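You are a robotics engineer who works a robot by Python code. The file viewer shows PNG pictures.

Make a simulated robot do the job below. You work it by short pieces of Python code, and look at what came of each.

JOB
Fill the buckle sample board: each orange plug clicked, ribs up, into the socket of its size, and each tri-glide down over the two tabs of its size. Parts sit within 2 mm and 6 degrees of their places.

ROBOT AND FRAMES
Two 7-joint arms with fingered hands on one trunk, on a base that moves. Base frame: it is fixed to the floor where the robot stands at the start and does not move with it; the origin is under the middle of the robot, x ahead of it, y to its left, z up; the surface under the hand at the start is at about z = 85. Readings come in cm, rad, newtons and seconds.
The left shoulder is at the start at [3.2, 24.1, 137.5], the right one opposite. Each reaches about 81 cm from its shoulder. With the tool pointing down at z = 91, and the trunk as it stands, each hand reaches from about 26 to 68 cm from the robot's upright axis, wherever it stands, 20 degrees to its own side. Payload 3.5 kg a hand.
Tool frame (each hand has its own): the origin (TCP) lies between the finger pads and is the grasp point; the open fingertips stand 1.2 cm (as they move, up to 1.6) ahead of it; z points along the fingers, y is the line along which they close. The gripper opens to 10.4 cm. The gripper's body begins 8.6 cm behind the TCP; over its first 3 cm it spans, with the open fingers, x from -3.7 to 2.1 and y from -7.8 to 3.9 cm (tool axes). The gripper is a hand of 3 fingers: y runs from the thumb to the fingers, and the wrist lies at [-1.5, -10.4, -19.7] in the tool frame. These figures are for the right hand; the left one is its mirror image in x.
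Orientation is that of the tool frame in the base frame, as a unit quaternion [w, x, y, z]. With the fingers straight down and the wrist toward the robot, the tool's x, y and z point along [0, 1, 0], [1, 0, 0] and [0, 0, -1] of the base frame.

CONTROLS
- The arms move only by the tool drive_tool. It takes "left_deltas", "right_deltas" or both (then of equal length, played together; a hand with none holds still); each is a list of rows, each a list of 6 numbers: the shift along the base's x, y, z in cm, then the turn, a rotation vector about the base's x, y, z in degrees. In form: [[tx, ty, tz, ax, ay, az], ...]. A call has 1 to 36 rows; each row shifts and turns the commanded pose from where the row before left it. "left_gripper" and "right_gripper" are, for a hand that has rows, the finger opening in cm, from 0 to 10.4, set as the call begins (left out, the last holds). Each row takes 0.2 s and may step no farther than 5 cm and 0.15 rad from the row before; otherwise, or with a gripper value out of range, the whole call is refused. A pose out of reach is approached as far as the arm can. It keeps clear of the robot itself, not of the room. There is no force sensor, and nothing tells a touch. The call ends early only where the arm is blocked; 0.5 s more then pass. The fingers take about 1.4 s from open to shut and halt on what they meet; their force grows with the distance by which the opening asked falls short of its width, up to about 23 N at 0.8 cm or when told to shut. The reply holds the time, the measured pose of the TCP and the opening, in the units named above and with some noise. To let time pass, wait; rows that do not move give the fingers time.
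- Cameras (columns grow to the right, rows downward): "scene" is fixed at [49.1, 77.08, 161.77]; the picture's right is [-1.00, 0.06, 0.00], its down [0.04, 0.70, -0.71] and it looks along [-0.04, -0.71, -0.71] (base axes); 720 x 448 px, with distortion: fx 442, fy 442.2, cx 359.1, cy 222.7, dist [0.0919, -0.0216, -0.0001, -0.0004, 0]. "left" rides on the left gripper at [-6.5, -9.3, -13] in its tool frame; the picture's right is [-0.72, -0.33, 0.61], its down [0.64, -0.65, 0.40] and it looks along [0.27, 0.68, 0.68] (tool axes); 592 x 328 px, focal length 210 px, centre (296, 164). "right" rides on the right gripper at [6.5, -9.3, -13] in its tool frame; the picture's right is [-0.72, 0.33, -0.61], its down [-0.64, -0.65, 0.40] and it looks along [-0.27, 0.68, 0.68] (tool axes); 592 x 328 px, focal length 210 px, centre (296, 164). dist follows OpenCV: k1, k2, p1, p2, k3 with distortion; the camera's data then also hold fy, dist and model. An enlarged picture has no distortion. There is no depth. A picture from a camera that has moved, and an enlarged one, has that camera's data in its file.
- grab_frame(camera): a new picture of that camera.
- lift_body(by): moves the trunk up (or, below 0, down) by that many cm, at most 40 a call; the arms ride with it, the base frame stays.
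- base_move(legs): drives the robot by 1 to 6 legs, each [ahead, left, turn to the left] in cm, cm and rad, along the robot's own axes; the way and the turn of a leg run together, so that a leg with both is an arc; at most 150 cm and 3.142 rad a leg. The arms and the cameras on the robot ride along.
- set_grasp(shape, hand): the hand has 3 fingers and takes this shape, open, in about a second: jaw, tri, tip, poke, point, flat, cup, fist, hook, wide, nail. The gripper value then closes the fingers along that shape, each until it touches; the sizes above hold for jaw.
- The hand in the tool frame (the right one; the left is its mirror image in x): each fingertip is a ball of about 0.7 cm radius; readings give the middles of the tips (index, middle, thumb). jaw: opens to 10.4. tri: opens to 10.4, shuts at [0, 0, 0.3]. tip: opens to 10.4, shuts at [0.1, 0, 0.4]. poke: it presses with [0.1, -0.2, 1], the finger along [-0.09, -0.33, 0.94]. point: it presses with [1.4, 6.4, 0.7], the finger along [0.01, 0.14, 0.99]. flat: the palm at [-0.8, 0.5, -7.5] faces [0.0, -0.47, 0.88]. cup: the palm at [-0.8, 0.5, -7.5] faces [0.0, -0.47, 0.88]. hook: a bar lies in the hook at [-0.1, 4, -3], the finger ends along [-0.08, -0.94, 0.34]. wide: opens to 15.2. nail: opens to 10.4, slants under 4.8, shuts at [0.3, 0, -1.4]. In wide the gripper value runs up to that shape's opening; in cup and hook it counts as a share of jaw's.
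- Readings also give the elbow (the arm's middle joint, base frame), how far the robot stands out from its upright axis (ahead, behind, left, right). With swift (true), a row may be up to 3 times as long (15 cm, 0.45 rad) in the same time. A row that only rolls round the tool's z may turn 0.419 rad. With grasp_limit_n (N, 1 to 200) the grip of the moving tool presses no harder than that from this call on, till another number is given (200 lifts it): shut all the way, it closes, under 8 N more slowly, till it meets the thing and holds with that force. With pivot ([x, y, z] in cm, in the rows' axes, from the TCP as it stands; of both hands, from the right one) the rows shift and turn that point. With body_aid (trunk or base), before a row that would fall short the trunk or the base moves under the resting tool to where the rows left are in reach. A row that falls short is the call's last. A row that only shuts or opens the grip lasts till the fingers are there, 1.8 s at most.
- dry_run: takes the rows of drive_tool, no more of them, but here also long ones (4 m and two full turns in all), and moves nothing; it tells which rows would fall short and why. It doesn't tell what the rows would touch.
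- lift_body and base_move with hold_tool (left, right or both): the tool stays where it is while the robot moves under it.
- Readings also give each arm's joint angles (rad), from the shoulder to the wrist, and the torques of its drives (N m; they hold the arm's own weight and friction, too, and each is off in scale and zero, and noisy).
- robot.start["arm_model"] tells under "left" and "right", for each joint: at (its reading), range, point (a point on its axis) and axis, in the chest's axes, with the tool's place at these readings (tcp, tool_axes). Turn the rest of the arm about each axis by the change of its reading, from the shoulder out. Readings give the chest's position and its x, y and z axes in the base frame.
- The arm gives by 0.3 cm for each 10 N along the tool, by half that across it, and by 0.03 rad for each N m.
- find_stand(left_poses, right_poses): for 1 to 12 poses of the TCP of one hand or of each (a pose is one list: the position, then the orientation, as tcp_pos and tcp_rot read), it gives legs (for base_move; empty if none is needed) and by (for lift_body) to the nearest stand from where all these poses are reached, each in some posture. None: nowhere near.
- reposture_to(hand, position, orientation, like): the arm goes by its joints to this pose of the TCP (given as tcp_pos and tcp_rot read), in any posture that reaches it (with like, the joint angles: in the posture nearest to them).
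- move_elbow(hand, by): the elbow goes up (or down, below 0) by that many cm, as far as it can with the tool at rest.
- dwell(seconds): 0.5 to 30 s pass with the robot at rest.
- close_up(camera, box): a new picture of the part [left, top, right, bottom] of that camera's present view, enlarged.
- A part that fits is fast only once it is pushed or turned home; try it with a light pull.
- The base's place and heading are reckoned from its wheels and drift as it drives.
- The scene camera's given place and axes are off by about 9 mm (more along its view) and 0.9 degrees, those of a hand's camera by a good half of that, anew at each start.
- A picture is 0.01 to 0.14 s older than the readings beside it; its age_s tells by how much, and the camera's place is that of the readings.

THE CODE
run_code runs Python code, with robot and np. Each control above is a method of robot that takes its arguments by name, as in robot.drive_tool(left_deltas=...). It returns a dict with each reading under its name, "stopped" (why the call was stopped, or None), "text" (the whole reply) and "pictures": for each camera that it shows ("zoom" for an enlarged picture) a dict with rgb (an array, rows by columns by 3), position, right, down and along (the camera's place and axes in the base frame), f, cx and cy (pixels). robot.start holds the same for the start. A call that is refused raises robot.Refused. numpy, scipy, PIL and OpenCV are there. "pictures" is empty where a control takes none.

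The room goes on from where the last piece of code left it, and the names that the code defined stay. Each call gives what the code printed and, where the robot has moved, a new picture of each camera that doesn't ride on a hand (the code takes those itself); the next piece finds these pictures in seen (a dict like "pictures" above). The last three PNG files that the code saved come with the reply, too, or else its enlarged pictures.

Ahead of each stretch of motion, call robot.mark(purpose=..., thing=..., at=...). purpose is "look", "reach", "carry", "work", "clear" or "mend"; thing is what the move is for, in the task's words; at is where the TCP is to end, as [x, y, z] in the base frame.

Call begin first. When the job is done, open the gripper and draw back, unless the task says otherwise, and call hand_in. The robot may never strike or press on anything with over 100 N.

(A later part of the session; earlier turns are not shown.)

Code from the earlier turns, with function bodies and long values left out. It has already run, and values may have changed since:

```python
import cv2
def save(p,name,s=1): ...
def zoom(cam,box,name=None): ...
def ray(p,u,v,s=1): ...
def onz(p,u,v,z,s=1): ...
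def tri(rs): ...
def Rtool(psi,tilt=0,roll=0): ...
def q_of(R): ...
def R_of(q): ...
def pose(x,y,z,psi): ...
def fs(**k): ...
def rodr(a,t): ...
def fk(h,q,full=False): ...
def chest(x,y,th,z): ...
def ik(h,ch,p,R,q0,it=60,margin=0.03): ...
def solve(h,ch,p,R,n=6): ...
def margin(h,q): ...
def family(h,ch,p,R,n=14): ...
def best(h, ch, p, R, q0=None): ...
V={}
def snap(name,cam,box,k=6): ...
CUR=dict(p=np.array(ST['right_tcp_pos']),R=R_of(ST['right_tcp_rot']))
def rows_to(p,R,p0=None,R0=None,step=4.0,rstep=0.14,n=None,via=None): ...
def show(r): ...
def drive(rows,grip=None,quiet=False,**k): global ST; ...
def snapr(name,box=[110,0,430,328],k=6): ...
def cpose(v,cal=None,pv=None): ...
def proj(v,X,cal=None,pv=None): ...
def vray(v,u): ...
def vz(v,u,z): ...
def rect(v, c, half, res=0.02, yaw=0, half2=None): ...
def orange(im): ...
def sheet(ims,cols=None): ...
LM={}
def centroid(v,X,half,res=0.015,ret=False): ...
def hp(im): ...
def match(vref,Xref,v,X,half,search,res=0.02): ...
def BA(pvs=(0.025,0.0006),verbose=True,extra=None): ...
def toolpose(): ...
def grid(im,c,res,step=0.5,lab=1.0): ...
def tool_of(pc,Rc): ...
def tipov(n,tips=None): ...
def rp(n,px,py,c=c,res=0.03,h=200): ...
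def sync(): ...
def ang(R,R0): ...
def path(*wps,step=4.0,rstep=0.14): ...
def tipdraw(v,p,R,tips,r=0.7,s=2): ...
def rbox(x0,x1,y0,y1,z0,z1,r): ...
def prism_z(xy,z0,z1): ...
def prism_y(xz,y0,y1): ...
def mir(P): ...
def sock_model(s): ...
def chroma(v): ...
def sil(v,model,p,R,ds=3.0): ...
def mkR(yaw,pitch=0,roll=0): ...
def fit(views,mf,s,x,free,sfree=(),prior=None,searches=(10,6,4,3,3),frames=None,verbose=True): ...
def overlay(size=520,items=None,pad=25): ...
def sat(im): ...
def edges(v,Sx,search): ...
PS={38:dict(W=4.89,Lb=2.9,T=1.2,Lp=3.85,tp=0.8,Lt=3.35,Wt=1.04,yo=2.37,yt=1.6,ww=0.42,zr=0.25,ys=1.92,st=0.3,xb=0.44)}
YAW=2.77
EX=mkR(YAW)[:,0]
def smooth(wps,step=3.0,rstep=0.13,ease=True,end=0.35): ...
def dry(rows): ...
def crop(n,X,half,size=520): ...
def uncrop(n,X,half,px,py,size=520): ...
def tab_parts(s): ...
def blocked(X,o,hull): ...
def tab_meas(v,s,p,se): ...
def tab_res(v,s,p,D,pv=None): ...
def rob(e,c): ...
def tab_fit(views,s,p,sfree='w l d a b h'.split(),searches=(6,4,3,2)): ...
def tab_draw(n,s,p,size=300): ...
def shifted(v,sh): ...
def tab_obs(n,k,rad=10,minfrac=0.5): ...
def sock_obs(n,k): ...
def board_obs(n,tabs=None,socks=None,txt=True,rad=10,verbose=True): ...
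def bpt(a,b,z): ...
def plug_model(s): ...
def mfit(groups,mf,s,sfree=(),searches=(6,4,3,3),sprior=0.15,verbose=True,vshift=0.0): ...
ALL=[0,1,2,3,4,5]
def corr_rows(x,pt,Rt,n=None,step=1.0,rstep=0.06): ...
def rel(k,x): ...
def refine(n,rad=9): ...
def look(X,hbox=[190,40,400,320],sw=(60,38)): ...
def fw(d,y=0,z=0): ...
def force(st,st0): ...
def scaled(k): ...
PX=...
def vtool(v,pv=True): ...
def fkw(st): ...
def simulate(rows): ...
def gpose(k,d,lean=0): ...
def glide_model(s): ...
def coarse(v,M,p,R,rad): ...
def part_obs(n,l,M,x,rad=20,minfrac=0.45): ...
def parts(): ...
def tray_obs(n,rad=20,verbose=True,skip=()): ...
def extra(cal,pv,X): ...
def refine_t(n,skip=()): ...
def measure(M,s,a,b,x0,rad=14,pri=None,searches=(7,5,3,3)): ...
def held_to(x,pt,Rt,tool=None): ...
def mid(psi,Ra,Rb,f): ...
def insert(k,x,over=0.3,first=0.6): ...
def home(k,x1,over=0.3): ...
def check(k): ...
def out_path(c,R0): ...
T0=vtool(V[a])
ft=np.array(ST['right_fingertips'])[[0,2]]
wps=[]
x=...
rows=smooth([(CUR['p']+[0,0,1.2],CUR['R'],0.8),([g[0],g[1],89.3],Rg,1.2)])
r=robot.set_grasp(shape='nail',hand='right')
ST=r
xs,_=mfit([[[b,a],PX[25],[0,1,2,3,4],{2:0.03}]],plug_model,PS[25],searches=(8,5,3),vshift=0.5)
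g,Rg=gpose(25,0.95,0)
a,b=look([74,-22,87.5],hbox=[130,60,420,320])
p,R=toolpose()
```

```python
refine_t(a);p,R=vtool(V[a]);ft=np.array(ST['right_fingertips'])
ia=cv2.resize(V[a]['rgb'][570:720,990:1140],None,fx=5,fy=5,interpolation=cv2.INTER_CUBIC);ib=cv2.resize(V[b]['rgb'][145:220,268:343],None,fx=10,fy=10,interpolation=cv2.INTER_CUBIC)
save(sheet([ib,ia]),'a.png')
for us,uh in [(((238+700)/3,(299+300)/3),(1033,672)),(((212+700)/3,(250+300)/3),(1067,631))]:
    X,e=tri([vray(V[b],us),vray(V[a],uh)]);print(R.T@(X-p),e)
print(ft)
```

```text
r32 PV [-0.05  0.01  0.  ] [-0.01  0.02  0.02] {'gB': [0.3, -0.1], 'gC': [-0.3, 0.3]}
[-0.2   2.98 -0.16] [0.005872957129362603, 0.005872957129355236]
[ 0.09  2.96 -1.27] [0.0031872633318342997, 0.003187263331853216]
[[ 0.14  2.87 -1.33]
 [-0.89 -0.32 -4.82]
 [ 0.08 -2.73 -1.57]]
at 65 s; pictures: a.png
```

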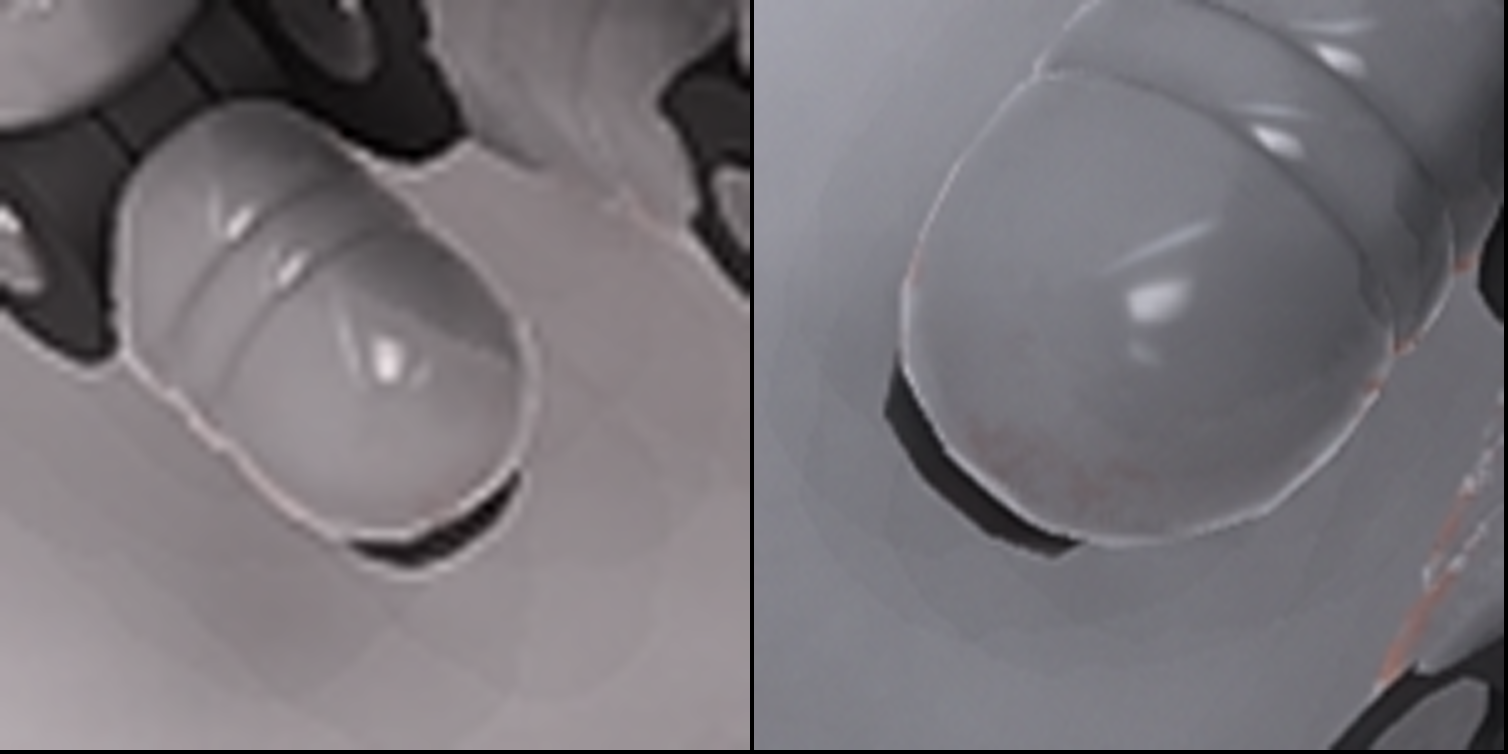

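```python
CUR['p'],CUR['R']=p,R;tg=g-Rg@np.array([0.11,0.1,0]);tg[2]=84.72;ST1=ST
drive(smooth([([tg[0],tg[1],86.2],Rg,1.5),(tg,Rg,0.6)]));print(toolpose()[0],'force',force(ST,ST1))
a,b=look([74,-22,86],hbox=[190,100,420,320]);p,R=toolpose();i1=[tipdraw(V[b],p,R,ST['right_fingertips'],s=3)[300:1000,700:1450],tipdraw(V[a],p,R,ST['right_fingertips'],s=1)[200:900,250:950]]
save(sheet(i1),'a.png')
```

```text
t 66.1 stopped None tcp [73.64, -21.79, 84.78] cmd [ 73.76 -21.86  84.72] rot err [ 0.05 -0.1   0.12]
 open 4.34 nail [[0.07, 2.82, -1.45], [-0.86, -0.39, -4.72], [0.08, -2.86, -1.5]] q [0.169, 0.145, 1.22, 1.986, -0.316, -1.569, 0.459] elbow [39.48, -14.64, 91.91] chest [9.45, -5.35, 121.51]
 tau [2.85, 8.46, -0.69, 5.15, -0.23, 0.49, 0.12]
[ 73.67 -21.79  84.65] force [ 0.04 -0.2  -0.23]
at 66 s; pictures: scene, a.png
```

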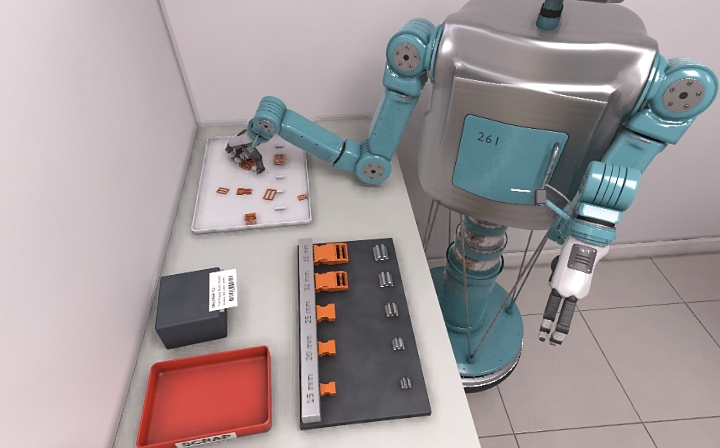

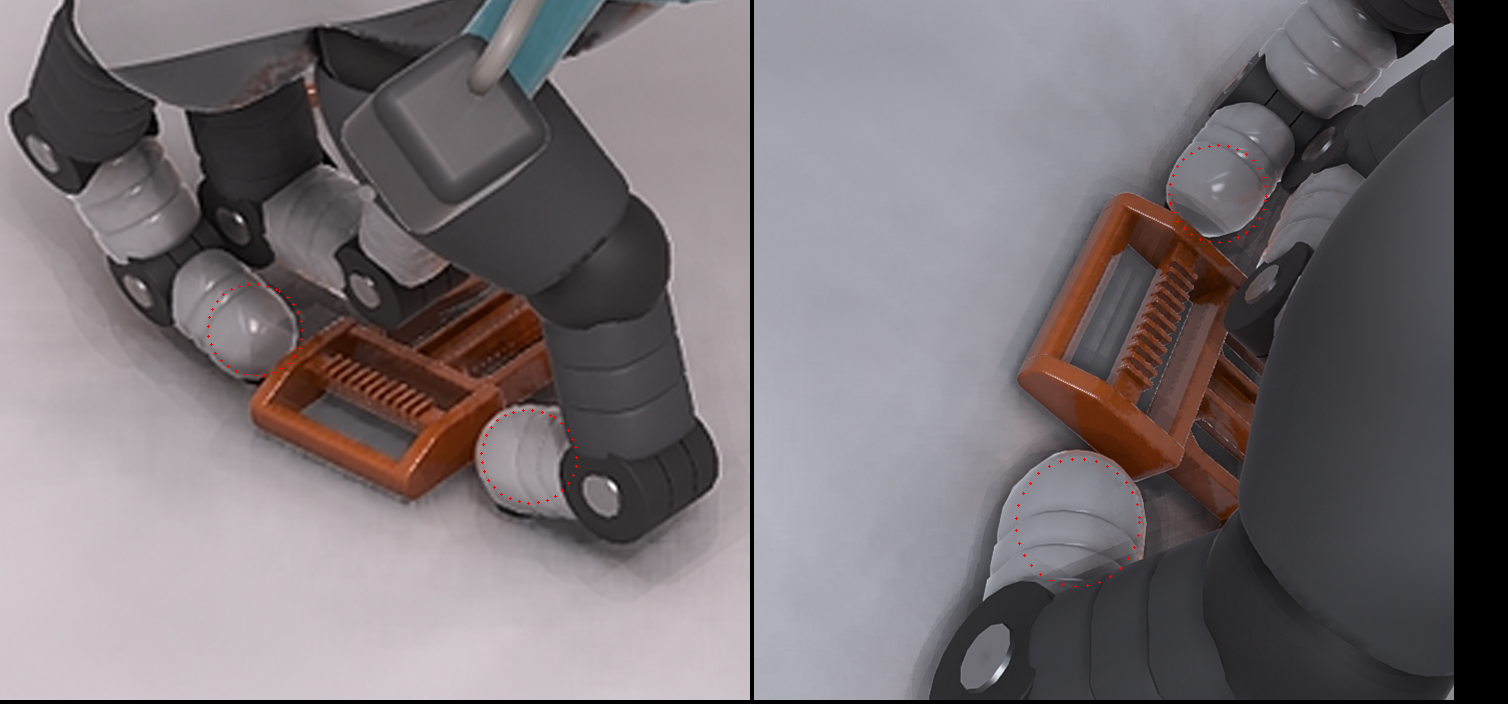

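```python
drive([[0]*6]*1,grip=0,grasp_limit_n=6)
a,b=look([74,-22,86],hbox=[190,100,420,320]);p,R=toolpose();i1=[tipdraw(V[b],p,R,ST['right_fingertips'],s=3)[300:1000,700:1450],tipdraw(V[a],p,R,ST['right_fingertips'],s=1)[200:900,250:950]]
save(sheet(i1),'a.png')
robot.mark(purpose='carry',thing='25 mm plug',at=[46,28.3,87])
drive([[0,0,0.8,0,0,0]]*2)
a,b=look([74,-22,87],hbox=[130,60,420,320]);refine_t(a)
xs,_=mfit([[[b,a],PX[25]+[0,0,1.6,0,0,0],ALL,{3:4,4:4,5:4}]],plug_model,PS[25],searches=(14,10,6,4,3),vshift=0.2);x=xs[0];save(sheet(overlay(700,pad=70)),'b.png');p,R=vtool(V[a]);print(R.T@(x[:3]-p))
```

```text
t 67.6 stopped None tcp [73.65, -21.78, 84.81] cmd [ 73.76 -21.86  84.72] rot err [ 0.05 -0.1   0.12]
 open 2.84 nail [[0.22, 2.1, -1.38], [-0.89, -0.42, -5.37], [0.23, -2.31, -1.52]] q [0.169, 0.145, 1.22, 1.986, -0.316, -1.569, 0.459] elbow [39.48, -14.64, 91.91] chest [9.45, -5.35, 121.51]
 tau [3.21, 8.85, -0.74, 5.12, -0.2, 0.42, 0.09]
t 68.4 stopped None tcp [73.5, -21.94, 86.4] cmd [ 73.76 -21.86  86.32] rot err [ 0.2  -0.15  0.12]
 open 2.81 nail [[0.22, 2.1, -1.38], [-0.88, -0.31, -5.79], [0.23, -2.31, -1.52]] q [0.178, 0.169, 1.222, 2.018, -0.314, -1.621, 0.44] elbow [40.02, -14.86, 92.03] chest [9.45, -5.35, 121.51]
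 tau [3.69, 9.57, -0.89, 5.01, -0.27, 0.34, 0.06]
r35 PV [ 0.04 -0.02 -0.  ] [-0.01 -0.    0.02] {'gB': [0.1, -0.3], 'gC': [-0.1, 0.1]}
['s35', 'r35'] [ 73.192 -22.631  87.307 234.292   1.697   0.862] sd [0.027 0.049 0.063 0.356 0.475 0.697]
[('s35', 51, 0.18, [-0.4, 0.1, 0.1]), ('r35', 168, 0.22, [0.2, 0.0, -0.0])]
[-0.86  0.03 -1.04]
at 68 s; pictures: scene, a.png, b.png
```

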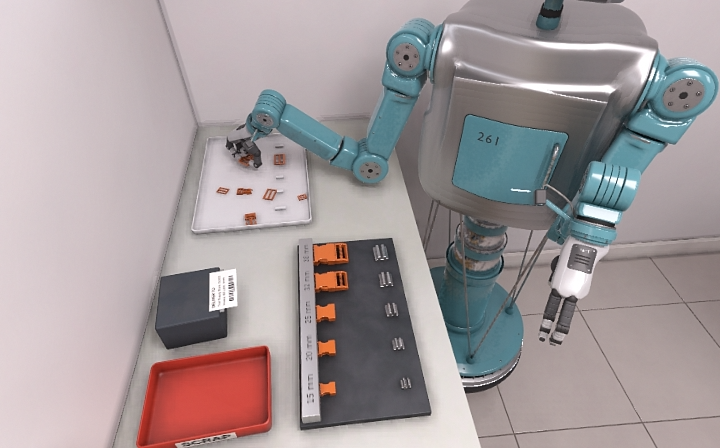

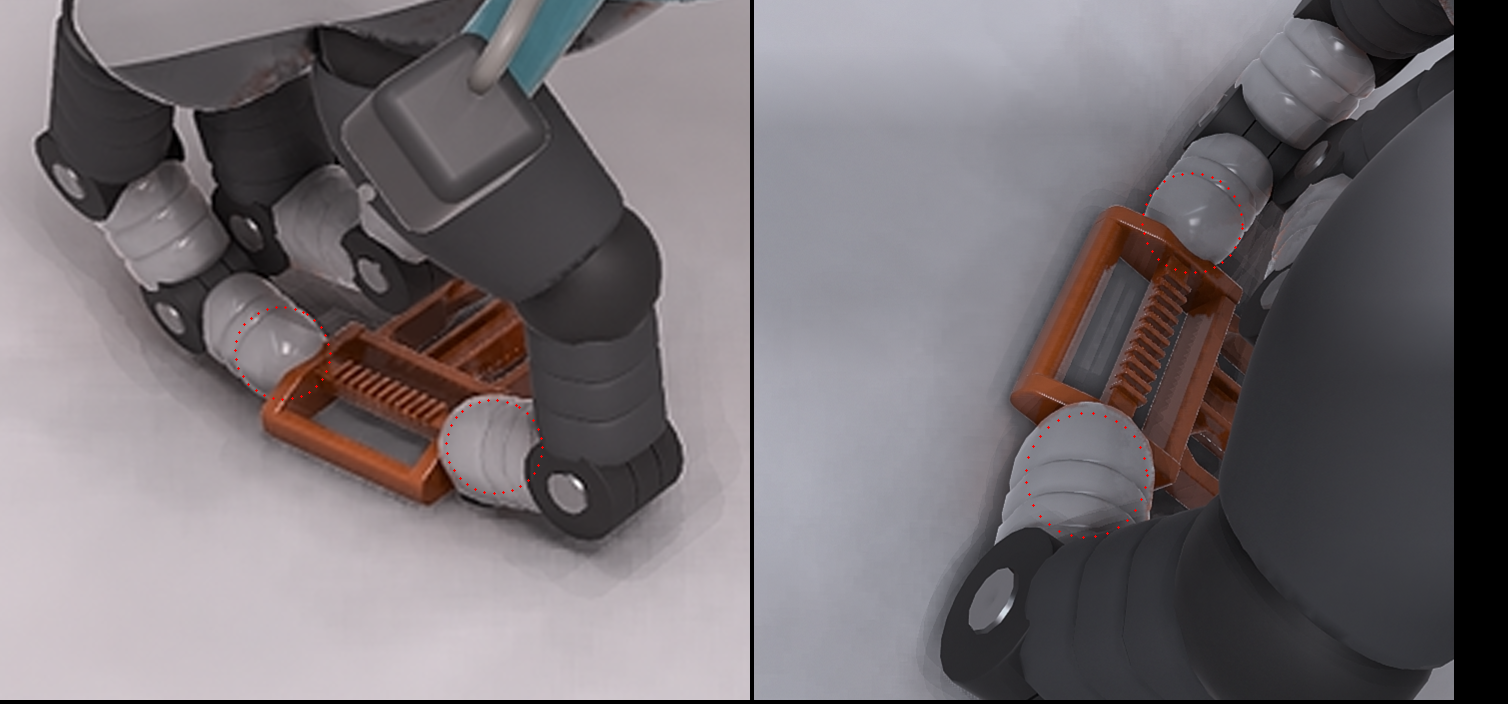

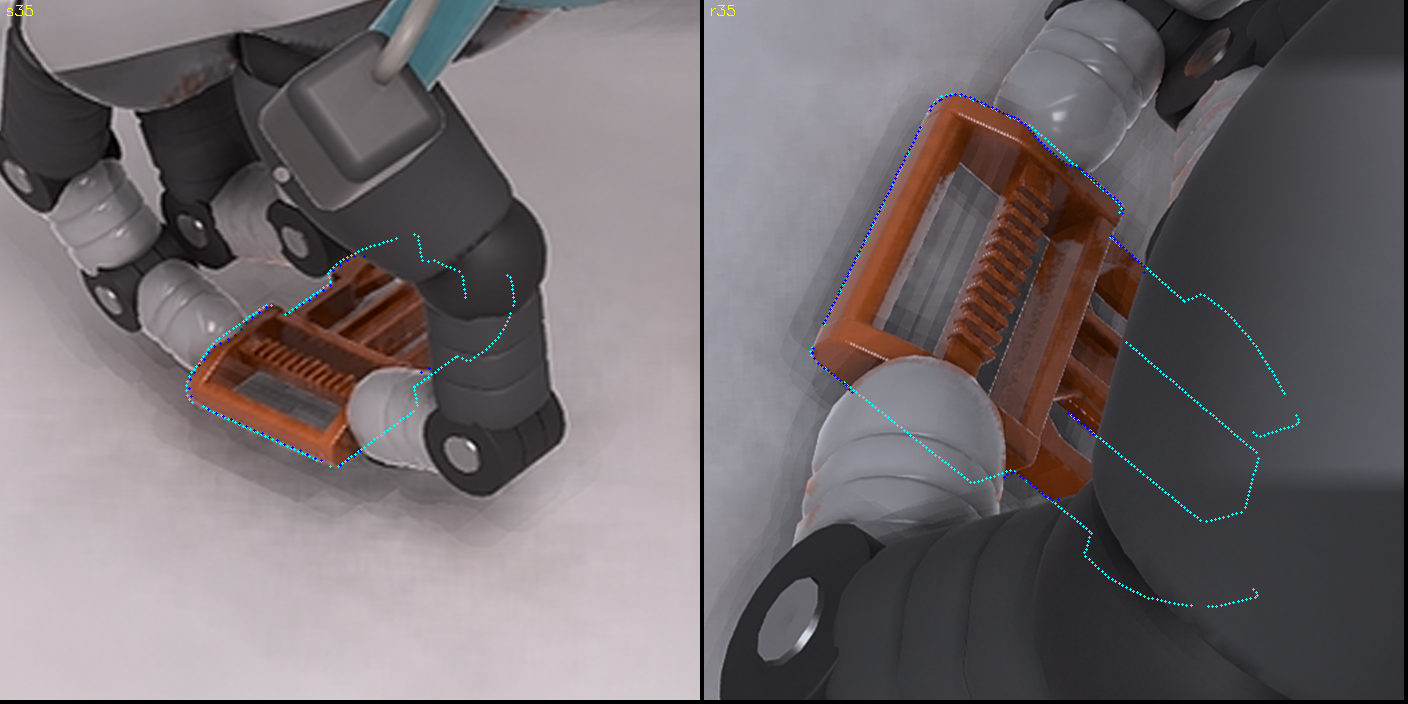

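```python
def on_toolx(n,u,xt,T):
    o,d=vray(V[n],u);p,R=T;o=R.T@(o-p);d=R.T@d;return o+d*(xt-o[0])/d[0]
T=vtool(V['r34'])
for xt in(0.8,1.0,1.2):
    print(xt,'thumb hub',on_toolx('s34',((570+700)/3,(495+300)/3),xt,T),on_toolx('r34',(992-754+250,598+200),xt,T),'index hub',on_toolx('s34',((172+700)/3,(318+300)/3),xt,T))
print(tri([vray(V['s34'],((570+700)/3,(495+300)/3)),vray(V['r34'],(992-754+250,598+200))]))
```

```text
0.8 thumb hub [ 0.8  -4.47 -1.91] [ 0.8  -4.37 -1.84] index hub [ 0.8   3.76 -1.69]
1.0 thumb hub [ 1.   -4.71 -2.15] [ 1.   -4.59 -2.3 ] index hub [ 1.    3.5  -1.93]
1.2 thumb hub [ 1.2  -4.94 -2.38] [ 1.2  -4.81 -2.75] index hub [ 1.2   3.24 -2.16]
(array([ 70.62, -18.54,  86.52]), [0.03456942950115376, 0.034569429501149225])
at 68 s; pictures: none, as the robot has not moved
```

```python
k=25;T=vtool(V[a]);CUR['p'],CUR['R']=T
pt=LM['s25']-EX*(PS[k]['Lp']+0.8);tp_,tR=held_to(x,pt,mkR(YAW),T);print(tp_,ang(tR,Rtool(92.8)))
c=CUR['p'].copy();R0=CUR['R'].copy()
rows=smooth([(c+[0,2,4],mid(0,R0,tR,0.1),2.2),([67,1,91.5],mid(0,R0,tR,0.55),3.8),([53,21,91.8],mid(0,R0,tR,0.92),3.8),(tp_+[0.5,-0.5,3.7],tR,3),(tp_+[0,0,1.6],tR,1.8),(tp_,tR,1.0)]);simulate(rows)
if dry(rows):
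    robot.mark(purpose='carry',thing='25 mm plug',at=[float(q) for q in tp_]);drive(rows);ST0=ST
    a,b=look(pt);refine(a);x=measure(plug_model,PS[k],a,b,np.r_[pt,YAW,0,0]);rel(k,x);save(sheet(overlay(750,pad=70)),'b.png')
```

```text
[45.84 28.29 87.15] [-0.67 -1.61 -1.25]
sim elbow end [37.5  -4.17 93.07] min y -15.9 min z 91.9 q [ 0.4   0.03 -0.02  1.92  0.27 -1.6  -0.36] True
23 rows: every row is in reach
t 73.6 stopped None tcp [45.7, 28.37, 87.36] cmd [45.84 28.29 87.15] rot err [-0.32 -0.24 -0.3 ]
 open 2.81 nail [[0.22, 2.1, -1.38], [-0.88, -0.31, -5.79], [0.23, -2.31, -1.52]] q [0.426, 0.244, -0.202, 1.927, 0.407, -1.532, -0.129] elbow [43.06, -6.28, 93.78] chest [9.44, -5.35, 121.52]
 tau [10.66, 2.69, 1.52, 5.13, 0.15, 0.37, 0.1]
r36 PV [ 0.1  -0.02 -0.01] [ 0.03  0.03 -0.04] {'x25a': [-0.5, 0.2], 'x25b': [-0.5, 0.2], 't25': [0.1, 0.4], 't20': [0.2, -0.3], 't15': [0.2, -0.3]}
['s36', 'r36'] [46.629 28.393 88.381  2.231 -0.577 -0.545] sd [0.008 0.009 0.01  0.195 0.344 0.407]
[('s36', 96, 0.12, [0.4, -0.1, -0.0]), ('r36', 165, 0.23, [0.3, -0.0, -0.0])]
plug face [-3.94  0.04  0.17] tips [-0.83  0.01  0.2 ] yaw/pitch/roll [-0.54 -0.58 -0.54]
at 74 s; pictures: scene, b.png
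```

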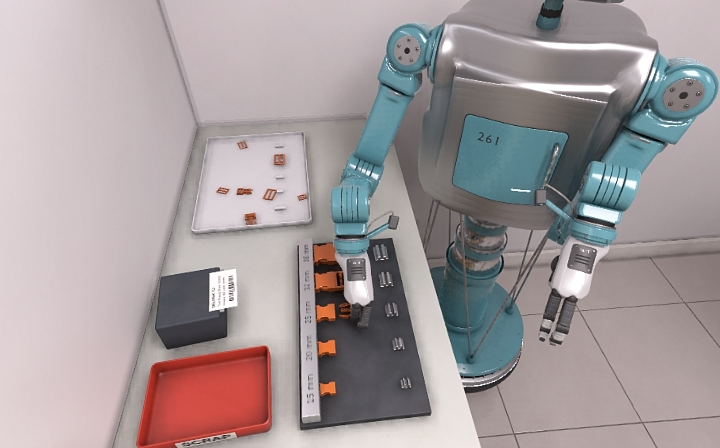

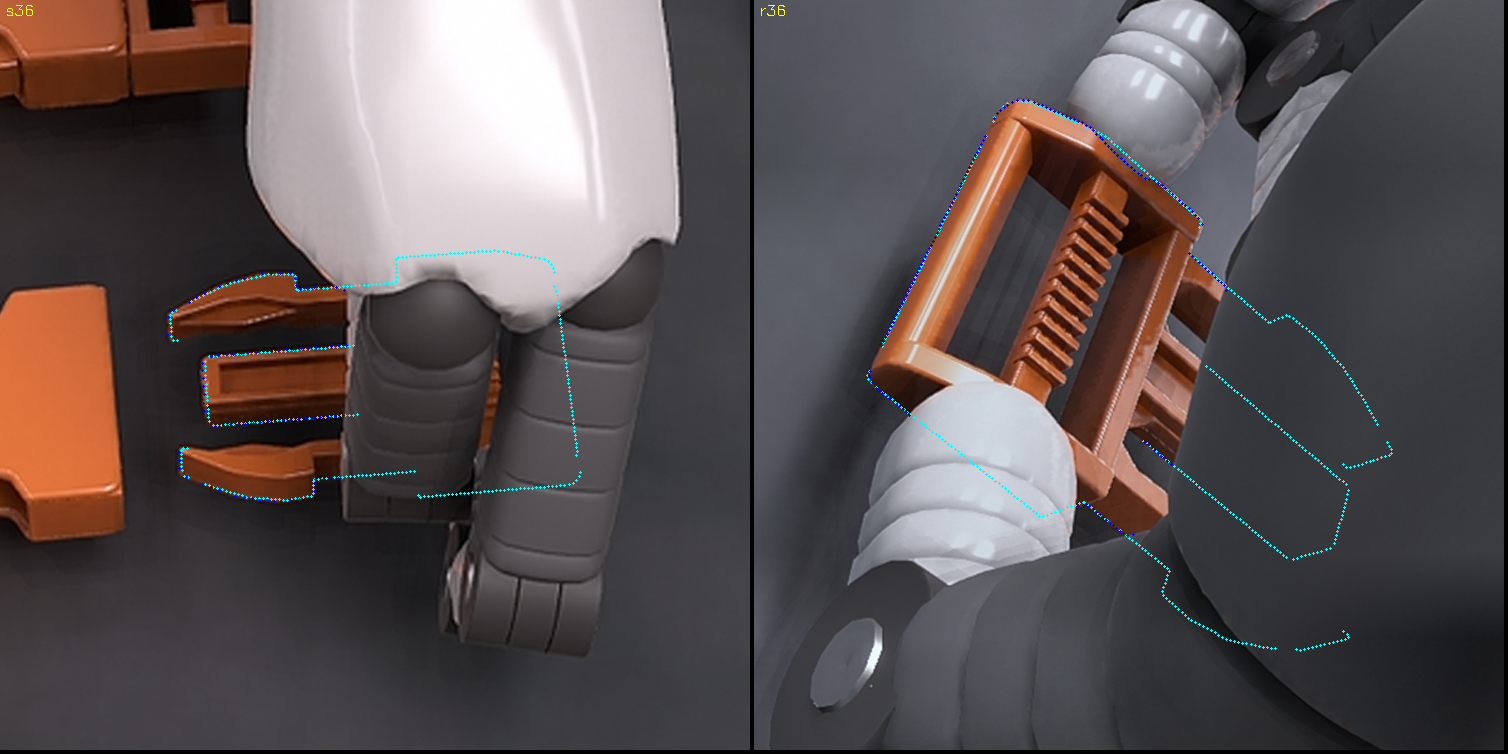

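```python
def approach(k,x,gap=0.2):
    pt=LM['s%d'%k]-EX*(PS[k]['Lp']+gap);rows=corr_rows(x,pt,mkR(YAW),n=2);drive(rows)
    a,b=look(pt);refine(a);x=measure(plug_model,PS[k],a,b,np.r_[pt,YAW,0,0],rad=8);o,t=rel(k,x);return x,abs(t[1])<0.15 and abs(t[2])<0.1
x,ok=approach(25,x)
if ok: x1,ok=insert(25,x,first=0.5)
```

```text
t 74.2 stopped None tcp [46.26, 28.25, 87.11] cmd [46.46 28.28 86.99] rot err [-0.16 -0.37 -0.37]
 open 2.81 nail [[0.22, 2.1, -1.38], [-0.88, -0.31, -5.79], [0.23, -2.31, -1.52]] q [0.422, 0.257, -0.183, 1.915, 0.436, -1.513, -0.152] elbow [43.23, -6.44, 94.01] chest [9.45, -5.36, 121.52]
 tau [9.74, 2.79, 1.51, 4.66, 0.18, 0.52, 0.06]
r37 PV [ 0.07  0.11 -0.  ] [ 0.03  0.01 -0.02] {'x25a': [-0.2, -0.0], 'x25b': [-0.2, -0.1], 't25': [0.2, 0.0], 't20': [-0.0, -0.0], 't15': [0.2, -0.0]}
['s37', 'r37'] [47.298 28.349 88.229  2.755 -0.071  0.026] sd [0.008 0.009 0.01  0.195 0.34  0.409]
[('s37', 96, 0.13, [0.4, -0.1, -0.0]), ('r37', 165, 0.23, [0.2, -0.0, -0.0])]
plug face [-3.28 -0.04  0.02] tips [-0.17 -0.04  0.02] yaw/pitch/roll [-0.02 -0.07  0.03]
plug face [-3.28 -0.04  0.02] tips [-0.17 -0.04  0.02] yaw/pitch/roll [-0.02 -0.07  0.03]
t 75.1 stopped None tcp [47.06, 28.5, 87.1] cmd [47.12 28.35 86.97] rot err [-0.16 -0.26 -0.26]
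 open 2.8 nail [[0.22, 2.1, -1.38], [-0.88, -0.31, -5.79], [0.23, -2.31, -1.52]] q [0.433, 0.265, -0.173, 1.892, 0.452, -1.504, -0.166] elbow [43.97, -6.36, 94.37] chest [9.44, -5.36, 121.52]
 tau [10.9, 3.16, 1.66, 4.86, -0.01, 0.65, 0.07]
r38 PV [-0.01  0.    0.02] [ 0.02  0.01 -0.01] {'x25a': [-0.1, -0.0], 'x25b': [-0.1, 0.1], 't20': [0.0, 0.0], 't15': [0.1, -0.2]}
['s38', 'r38'] [48.024 28.473 88.193  1.989  0.487  0.407] sd [0.009 0.01  0.011 0.219 0.371 0.427]
[('s38', 64, 0.08, [0.3, 0.0, 0.0]), ('r38', 162, 0.19, [-0.0, 0.0, 0.0])]
plug face [-2.55  0.05 -0.02] tips [ 0.56  0.01 -0.04] yaw/pitch/roll [-0.78  0.49  0.41]
force [ 0.94  1.64 -0.89]
at 75 s; pictures: scene, a.png
```

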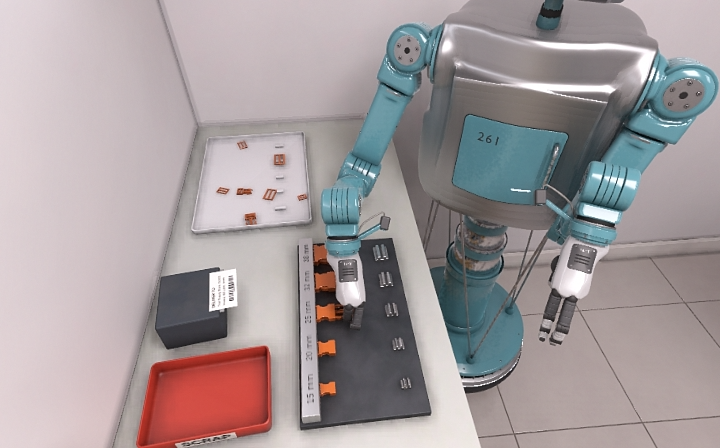

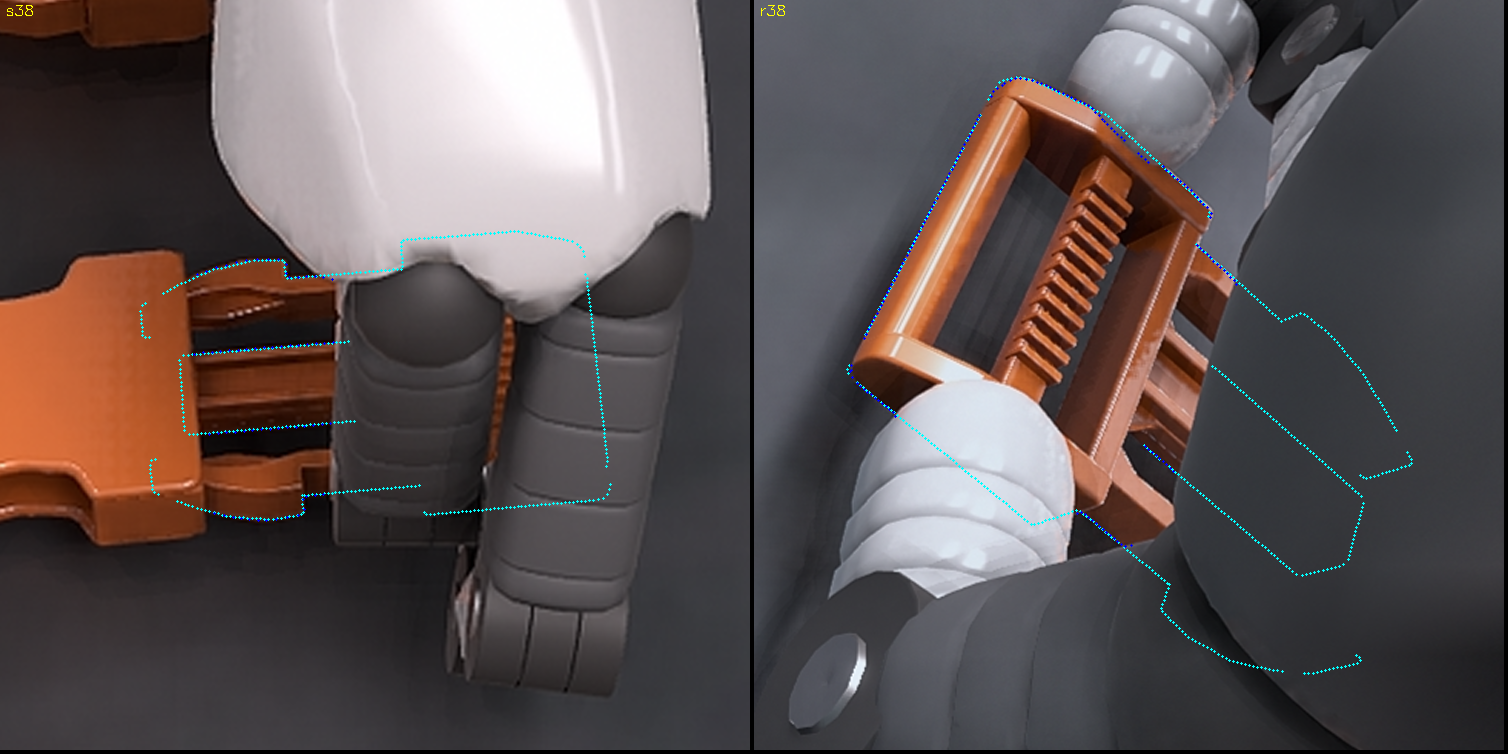

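```python
def home(k,x1,over=0.3,lim=None):
    o,t=rel(k,x1);d=-o[0]-0.08+over;n=max(2,int(np.ceil((d-0.3)/0.5)))
    rows=[fw((d-0.3)/n,-o[1]/n,-o[2]/n*0.5) for _ in range(n)]+[fw(0.3)]
    for w in rows[:n]: w[3:]=list(ang(mkR(YAW),mkR(*x1[3:]))/n*0.5)
    drive(rows,**({'grasp_limit_n':lim} if lim else {}));print('force',force(ST,ST0));return check(k)
x2=home(25,x1,lim=10)
```

```text
plug face [-2.55  0.05 -0.02] tips [ 0.56  0.01 -0.04] yaw/pitch/roll [-0.78  0.49  0.41]
t 76.8 stopped None tcp [49.82, 28.53, 87.11] cmd [49.89 28.43 86.98] rot err [-0.09 -0.01 -0.19]
 open 2.71 nail [[0.26, 1.99, -1.41], [-0.91, -0.32, -5.93], [0.23, -2.31, -1.52]] q [0.463, 0.304, -0.134, 1.827, 0.515, -1.484, -0.223] elbow [45.33, -6.05, 94.86] chest [9.42, -5.38, 121.52]
 tau [11.96, 4.56, 2.56, 4.44, -0.56, 0.86, 0.0]
force [ 3.83  2.07 -0.66]
r39 PV [ 0.04 -0.03 -0.02] [-0.01 -0.01 -0.01] {'t20': [-0.1, 0.0], 's15': [0.1, 0.1]}
['s39', 'r39'] [50.513 28.538 88.214  3.134  0.31   0.239] sd [0.009 0.013 0.013 0.221 0.494 0.429]
[('s39', 29, 0.33, [0.4, -0.0, 0.0]), ('r39', 137, 0.18, [0.2, -0.0, -0.0])]
plug face [-0.06 -0.    0.  ] tips [ 3.06  0.02 -0.01] yaw/pitch/roll [0.36 0.31 0.24]
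at 77 s; pictures: scene, b.png
```

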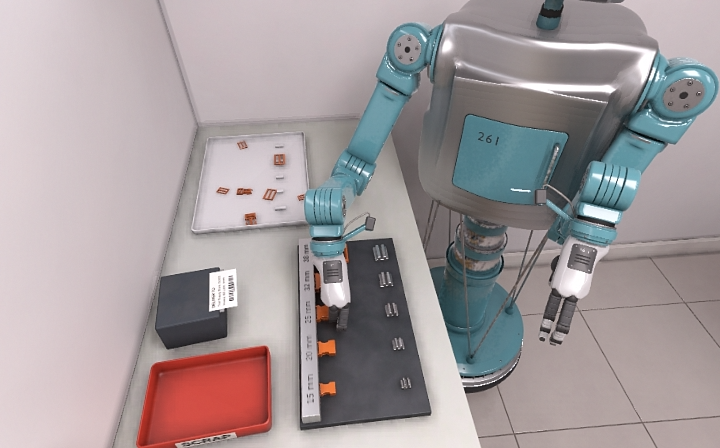

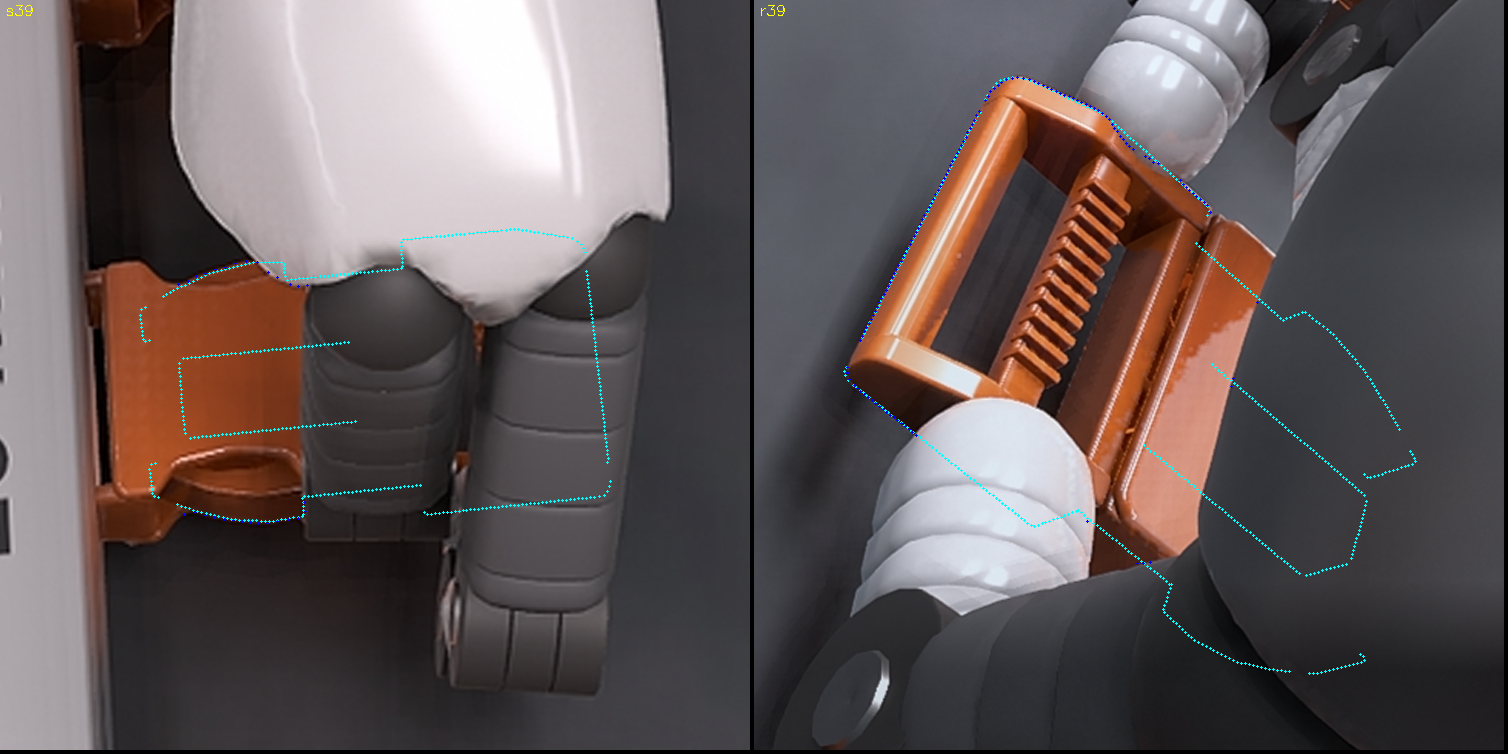

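```python
drive([fw(-0.35),fw(-0.35)]);print('force',force(ST,ST0));x2=check(25)
for k_ in(20,15): PX[k_][:3]=LM['p%d'%k_]
g,Rg=gpose(20,0.9,0);print(g)
CUR['p'],CUR['R']=vtool(V[check.v]);c=CUR['p'].copy()
rows=smooth([(c+[0,0.1,1.6],CUR['R'],1.5),(c+[1.5,-1.5,4.2],Rtool(98),2.5),([60,10,91.5],Rtool(140),3.8),([g[0]-0.5,g[1]+0.5,89.5],Rtool(185),3.5),([g[0],g[1],87.3],Rg,2)],rstep=0.145)
simulate(rows+[[0,0,-2.6,0,0,0]]);dry(rows+[[0,0,-2.6,0,0,0]])
```

```text
t 77.4 stopped None tcp [49.57, 28.44, 87.24] cmd [49.19 28.4  86.98] rot err [ 0.03 -0.24 -0.54]
 open 2.73 nail [[0.37, 2.03, -1.27], [-0.91, -0.32, -5.93], [0.15, -2.3, -1.49]] q [0.456, 0.3, -0.14, 1.843, 0.503, -1.485, -0.211] elbow [44.82, -6.2, 95.21] chest [9.37, -5.29, 121.56]
 tau [9.69, 0.56, -0.29, 5.37, 1.29, 0.08, 0.22]
force [-5.22 -0.26 -0.46]
r40 PV [0.06 0.09 0.05] [ 0.03 -0.   -0.02] {'t20': [0.5, -0.0], 's15': [-0.2, -0.1]}
['s40', 'r40'] [50.501 28.531 88.206  3.121 -0.066  0.277] sd [0.011 0.014 0.013 0.242 0.531 0.431]
[('s40', 30, 0.41, [0.5, -0.0, 0.0]), ('r40', 132, 0.16, [0.3, -0.0, -0.0])]
plug face [-0.07 -0.01 -0.01] tips [ 3.04  0.01 -0.  ] yaw/pitch/roll [ 0.35 -0.07  0.28]
[70.67 -1.82 85.73]
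sim elbow end [ 59.86 -16.38 109.77] min y -18.4 min z 95.3 q [ 0.64  1.11 -0.49  0.99  1.58 -1.94 -2.47] True
16 rows: every row is in reach
at 77 s; pictures: scene, b.png
```

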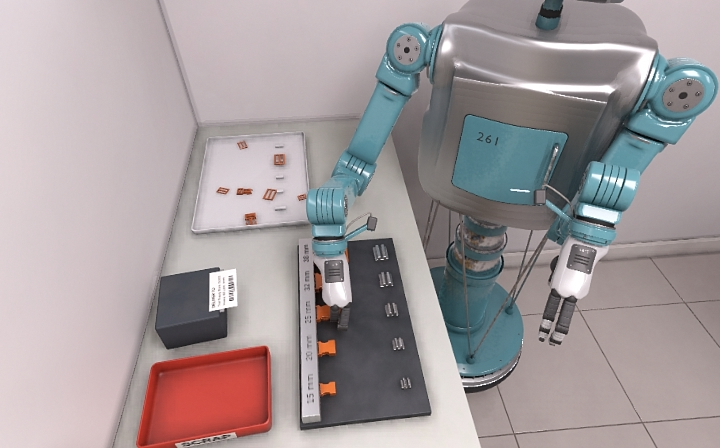

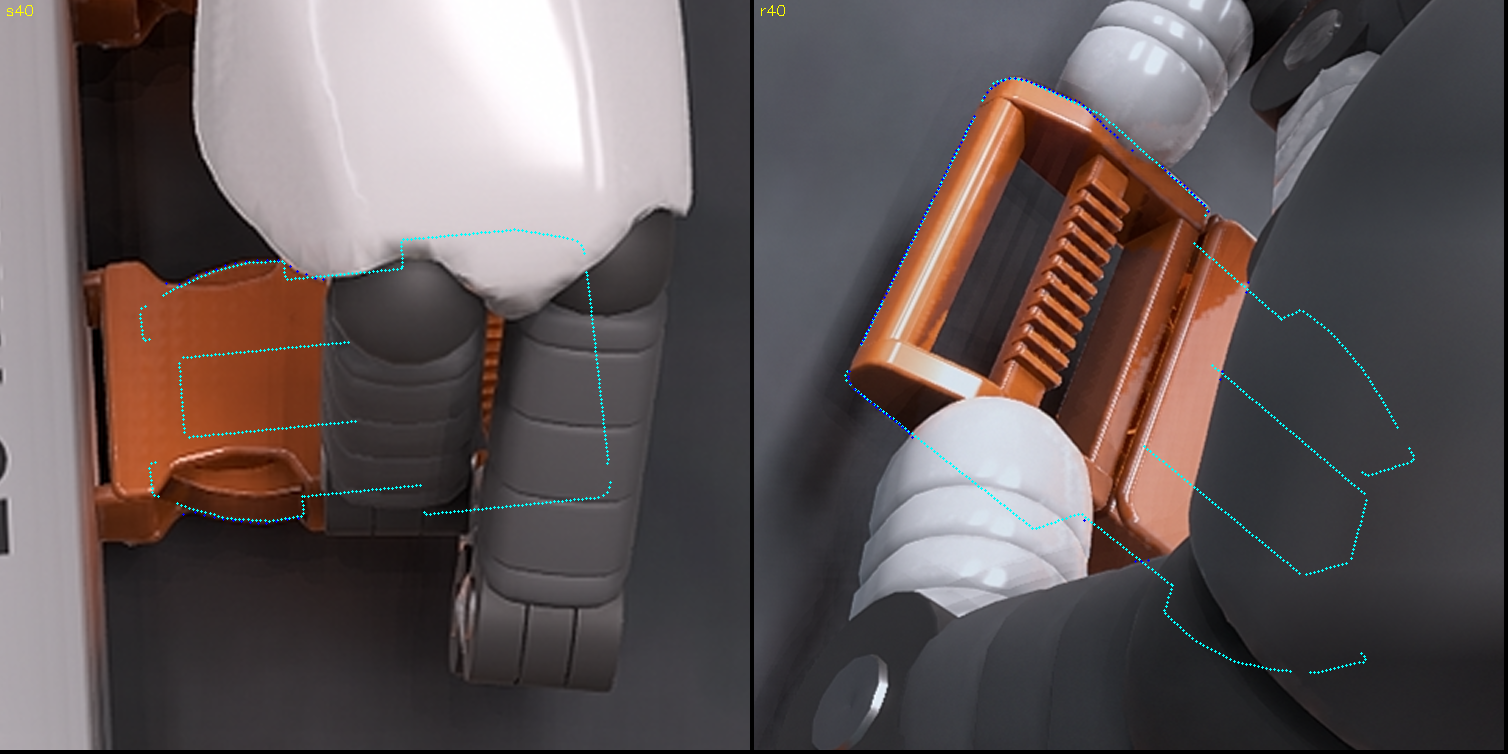

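```python
robot.mark(purpose='clear',thing='25 mm plug',at=[float(q) for q in c+[1.5,-1.5,4.2]])
drive([fw(0.25,0.2,0.15),[0]*6],grip=3.6,quiet=True);CUR['p']=c+[-0.1,0.2,0]
rows=smooth([(c+[0,0.2,1.6],CUR['R'],1.5),(c+[1.5,-1.5,4.2],Rtool(98),2.5),([60,10,91.5],Rtool(140),3.8),([g[0]-0.5,g[1]+0.5,89.5],Rtool(185),3.5),([g[0],g[1],87.3],Rg,2)],rstep=0.145)
robot.mark(purpose='reach',thing='20 mm plug',at=[float(g[0]),float(g[1]),84.7])
drive(rows)
a,b=look(g,hbox=[0,0,430,328]);save(V[a],'a.png',0.5);save(V[b],'b.png',1.5);print(toolpose()[0])
```

```text
t 81.9 stopped None tcp [70.59, -1.61, 87.51] cmd [70.67 -1.82 87.3 ] rot err [ 0.12 -0.4   0.27]
 open 3.69 nail [[0.22, 2.63, -1.37], [-0.93, -0.35, -4.59], [0.11, -2.72, -1.54]] q [0.661, 1.182, -0.541, 1.086, 1.677, -1.939, -2.405] elbow [60.53, -17.62, 111.48] chest [9.38, -5.28, 121.68]
 tau [8.55, 12.47, 4.02, 1.58, 0.22, -0.47, 0.14]
[70.65 -1.84 87.39]
at 82 s; pictures: scene, a.png, b.png
```

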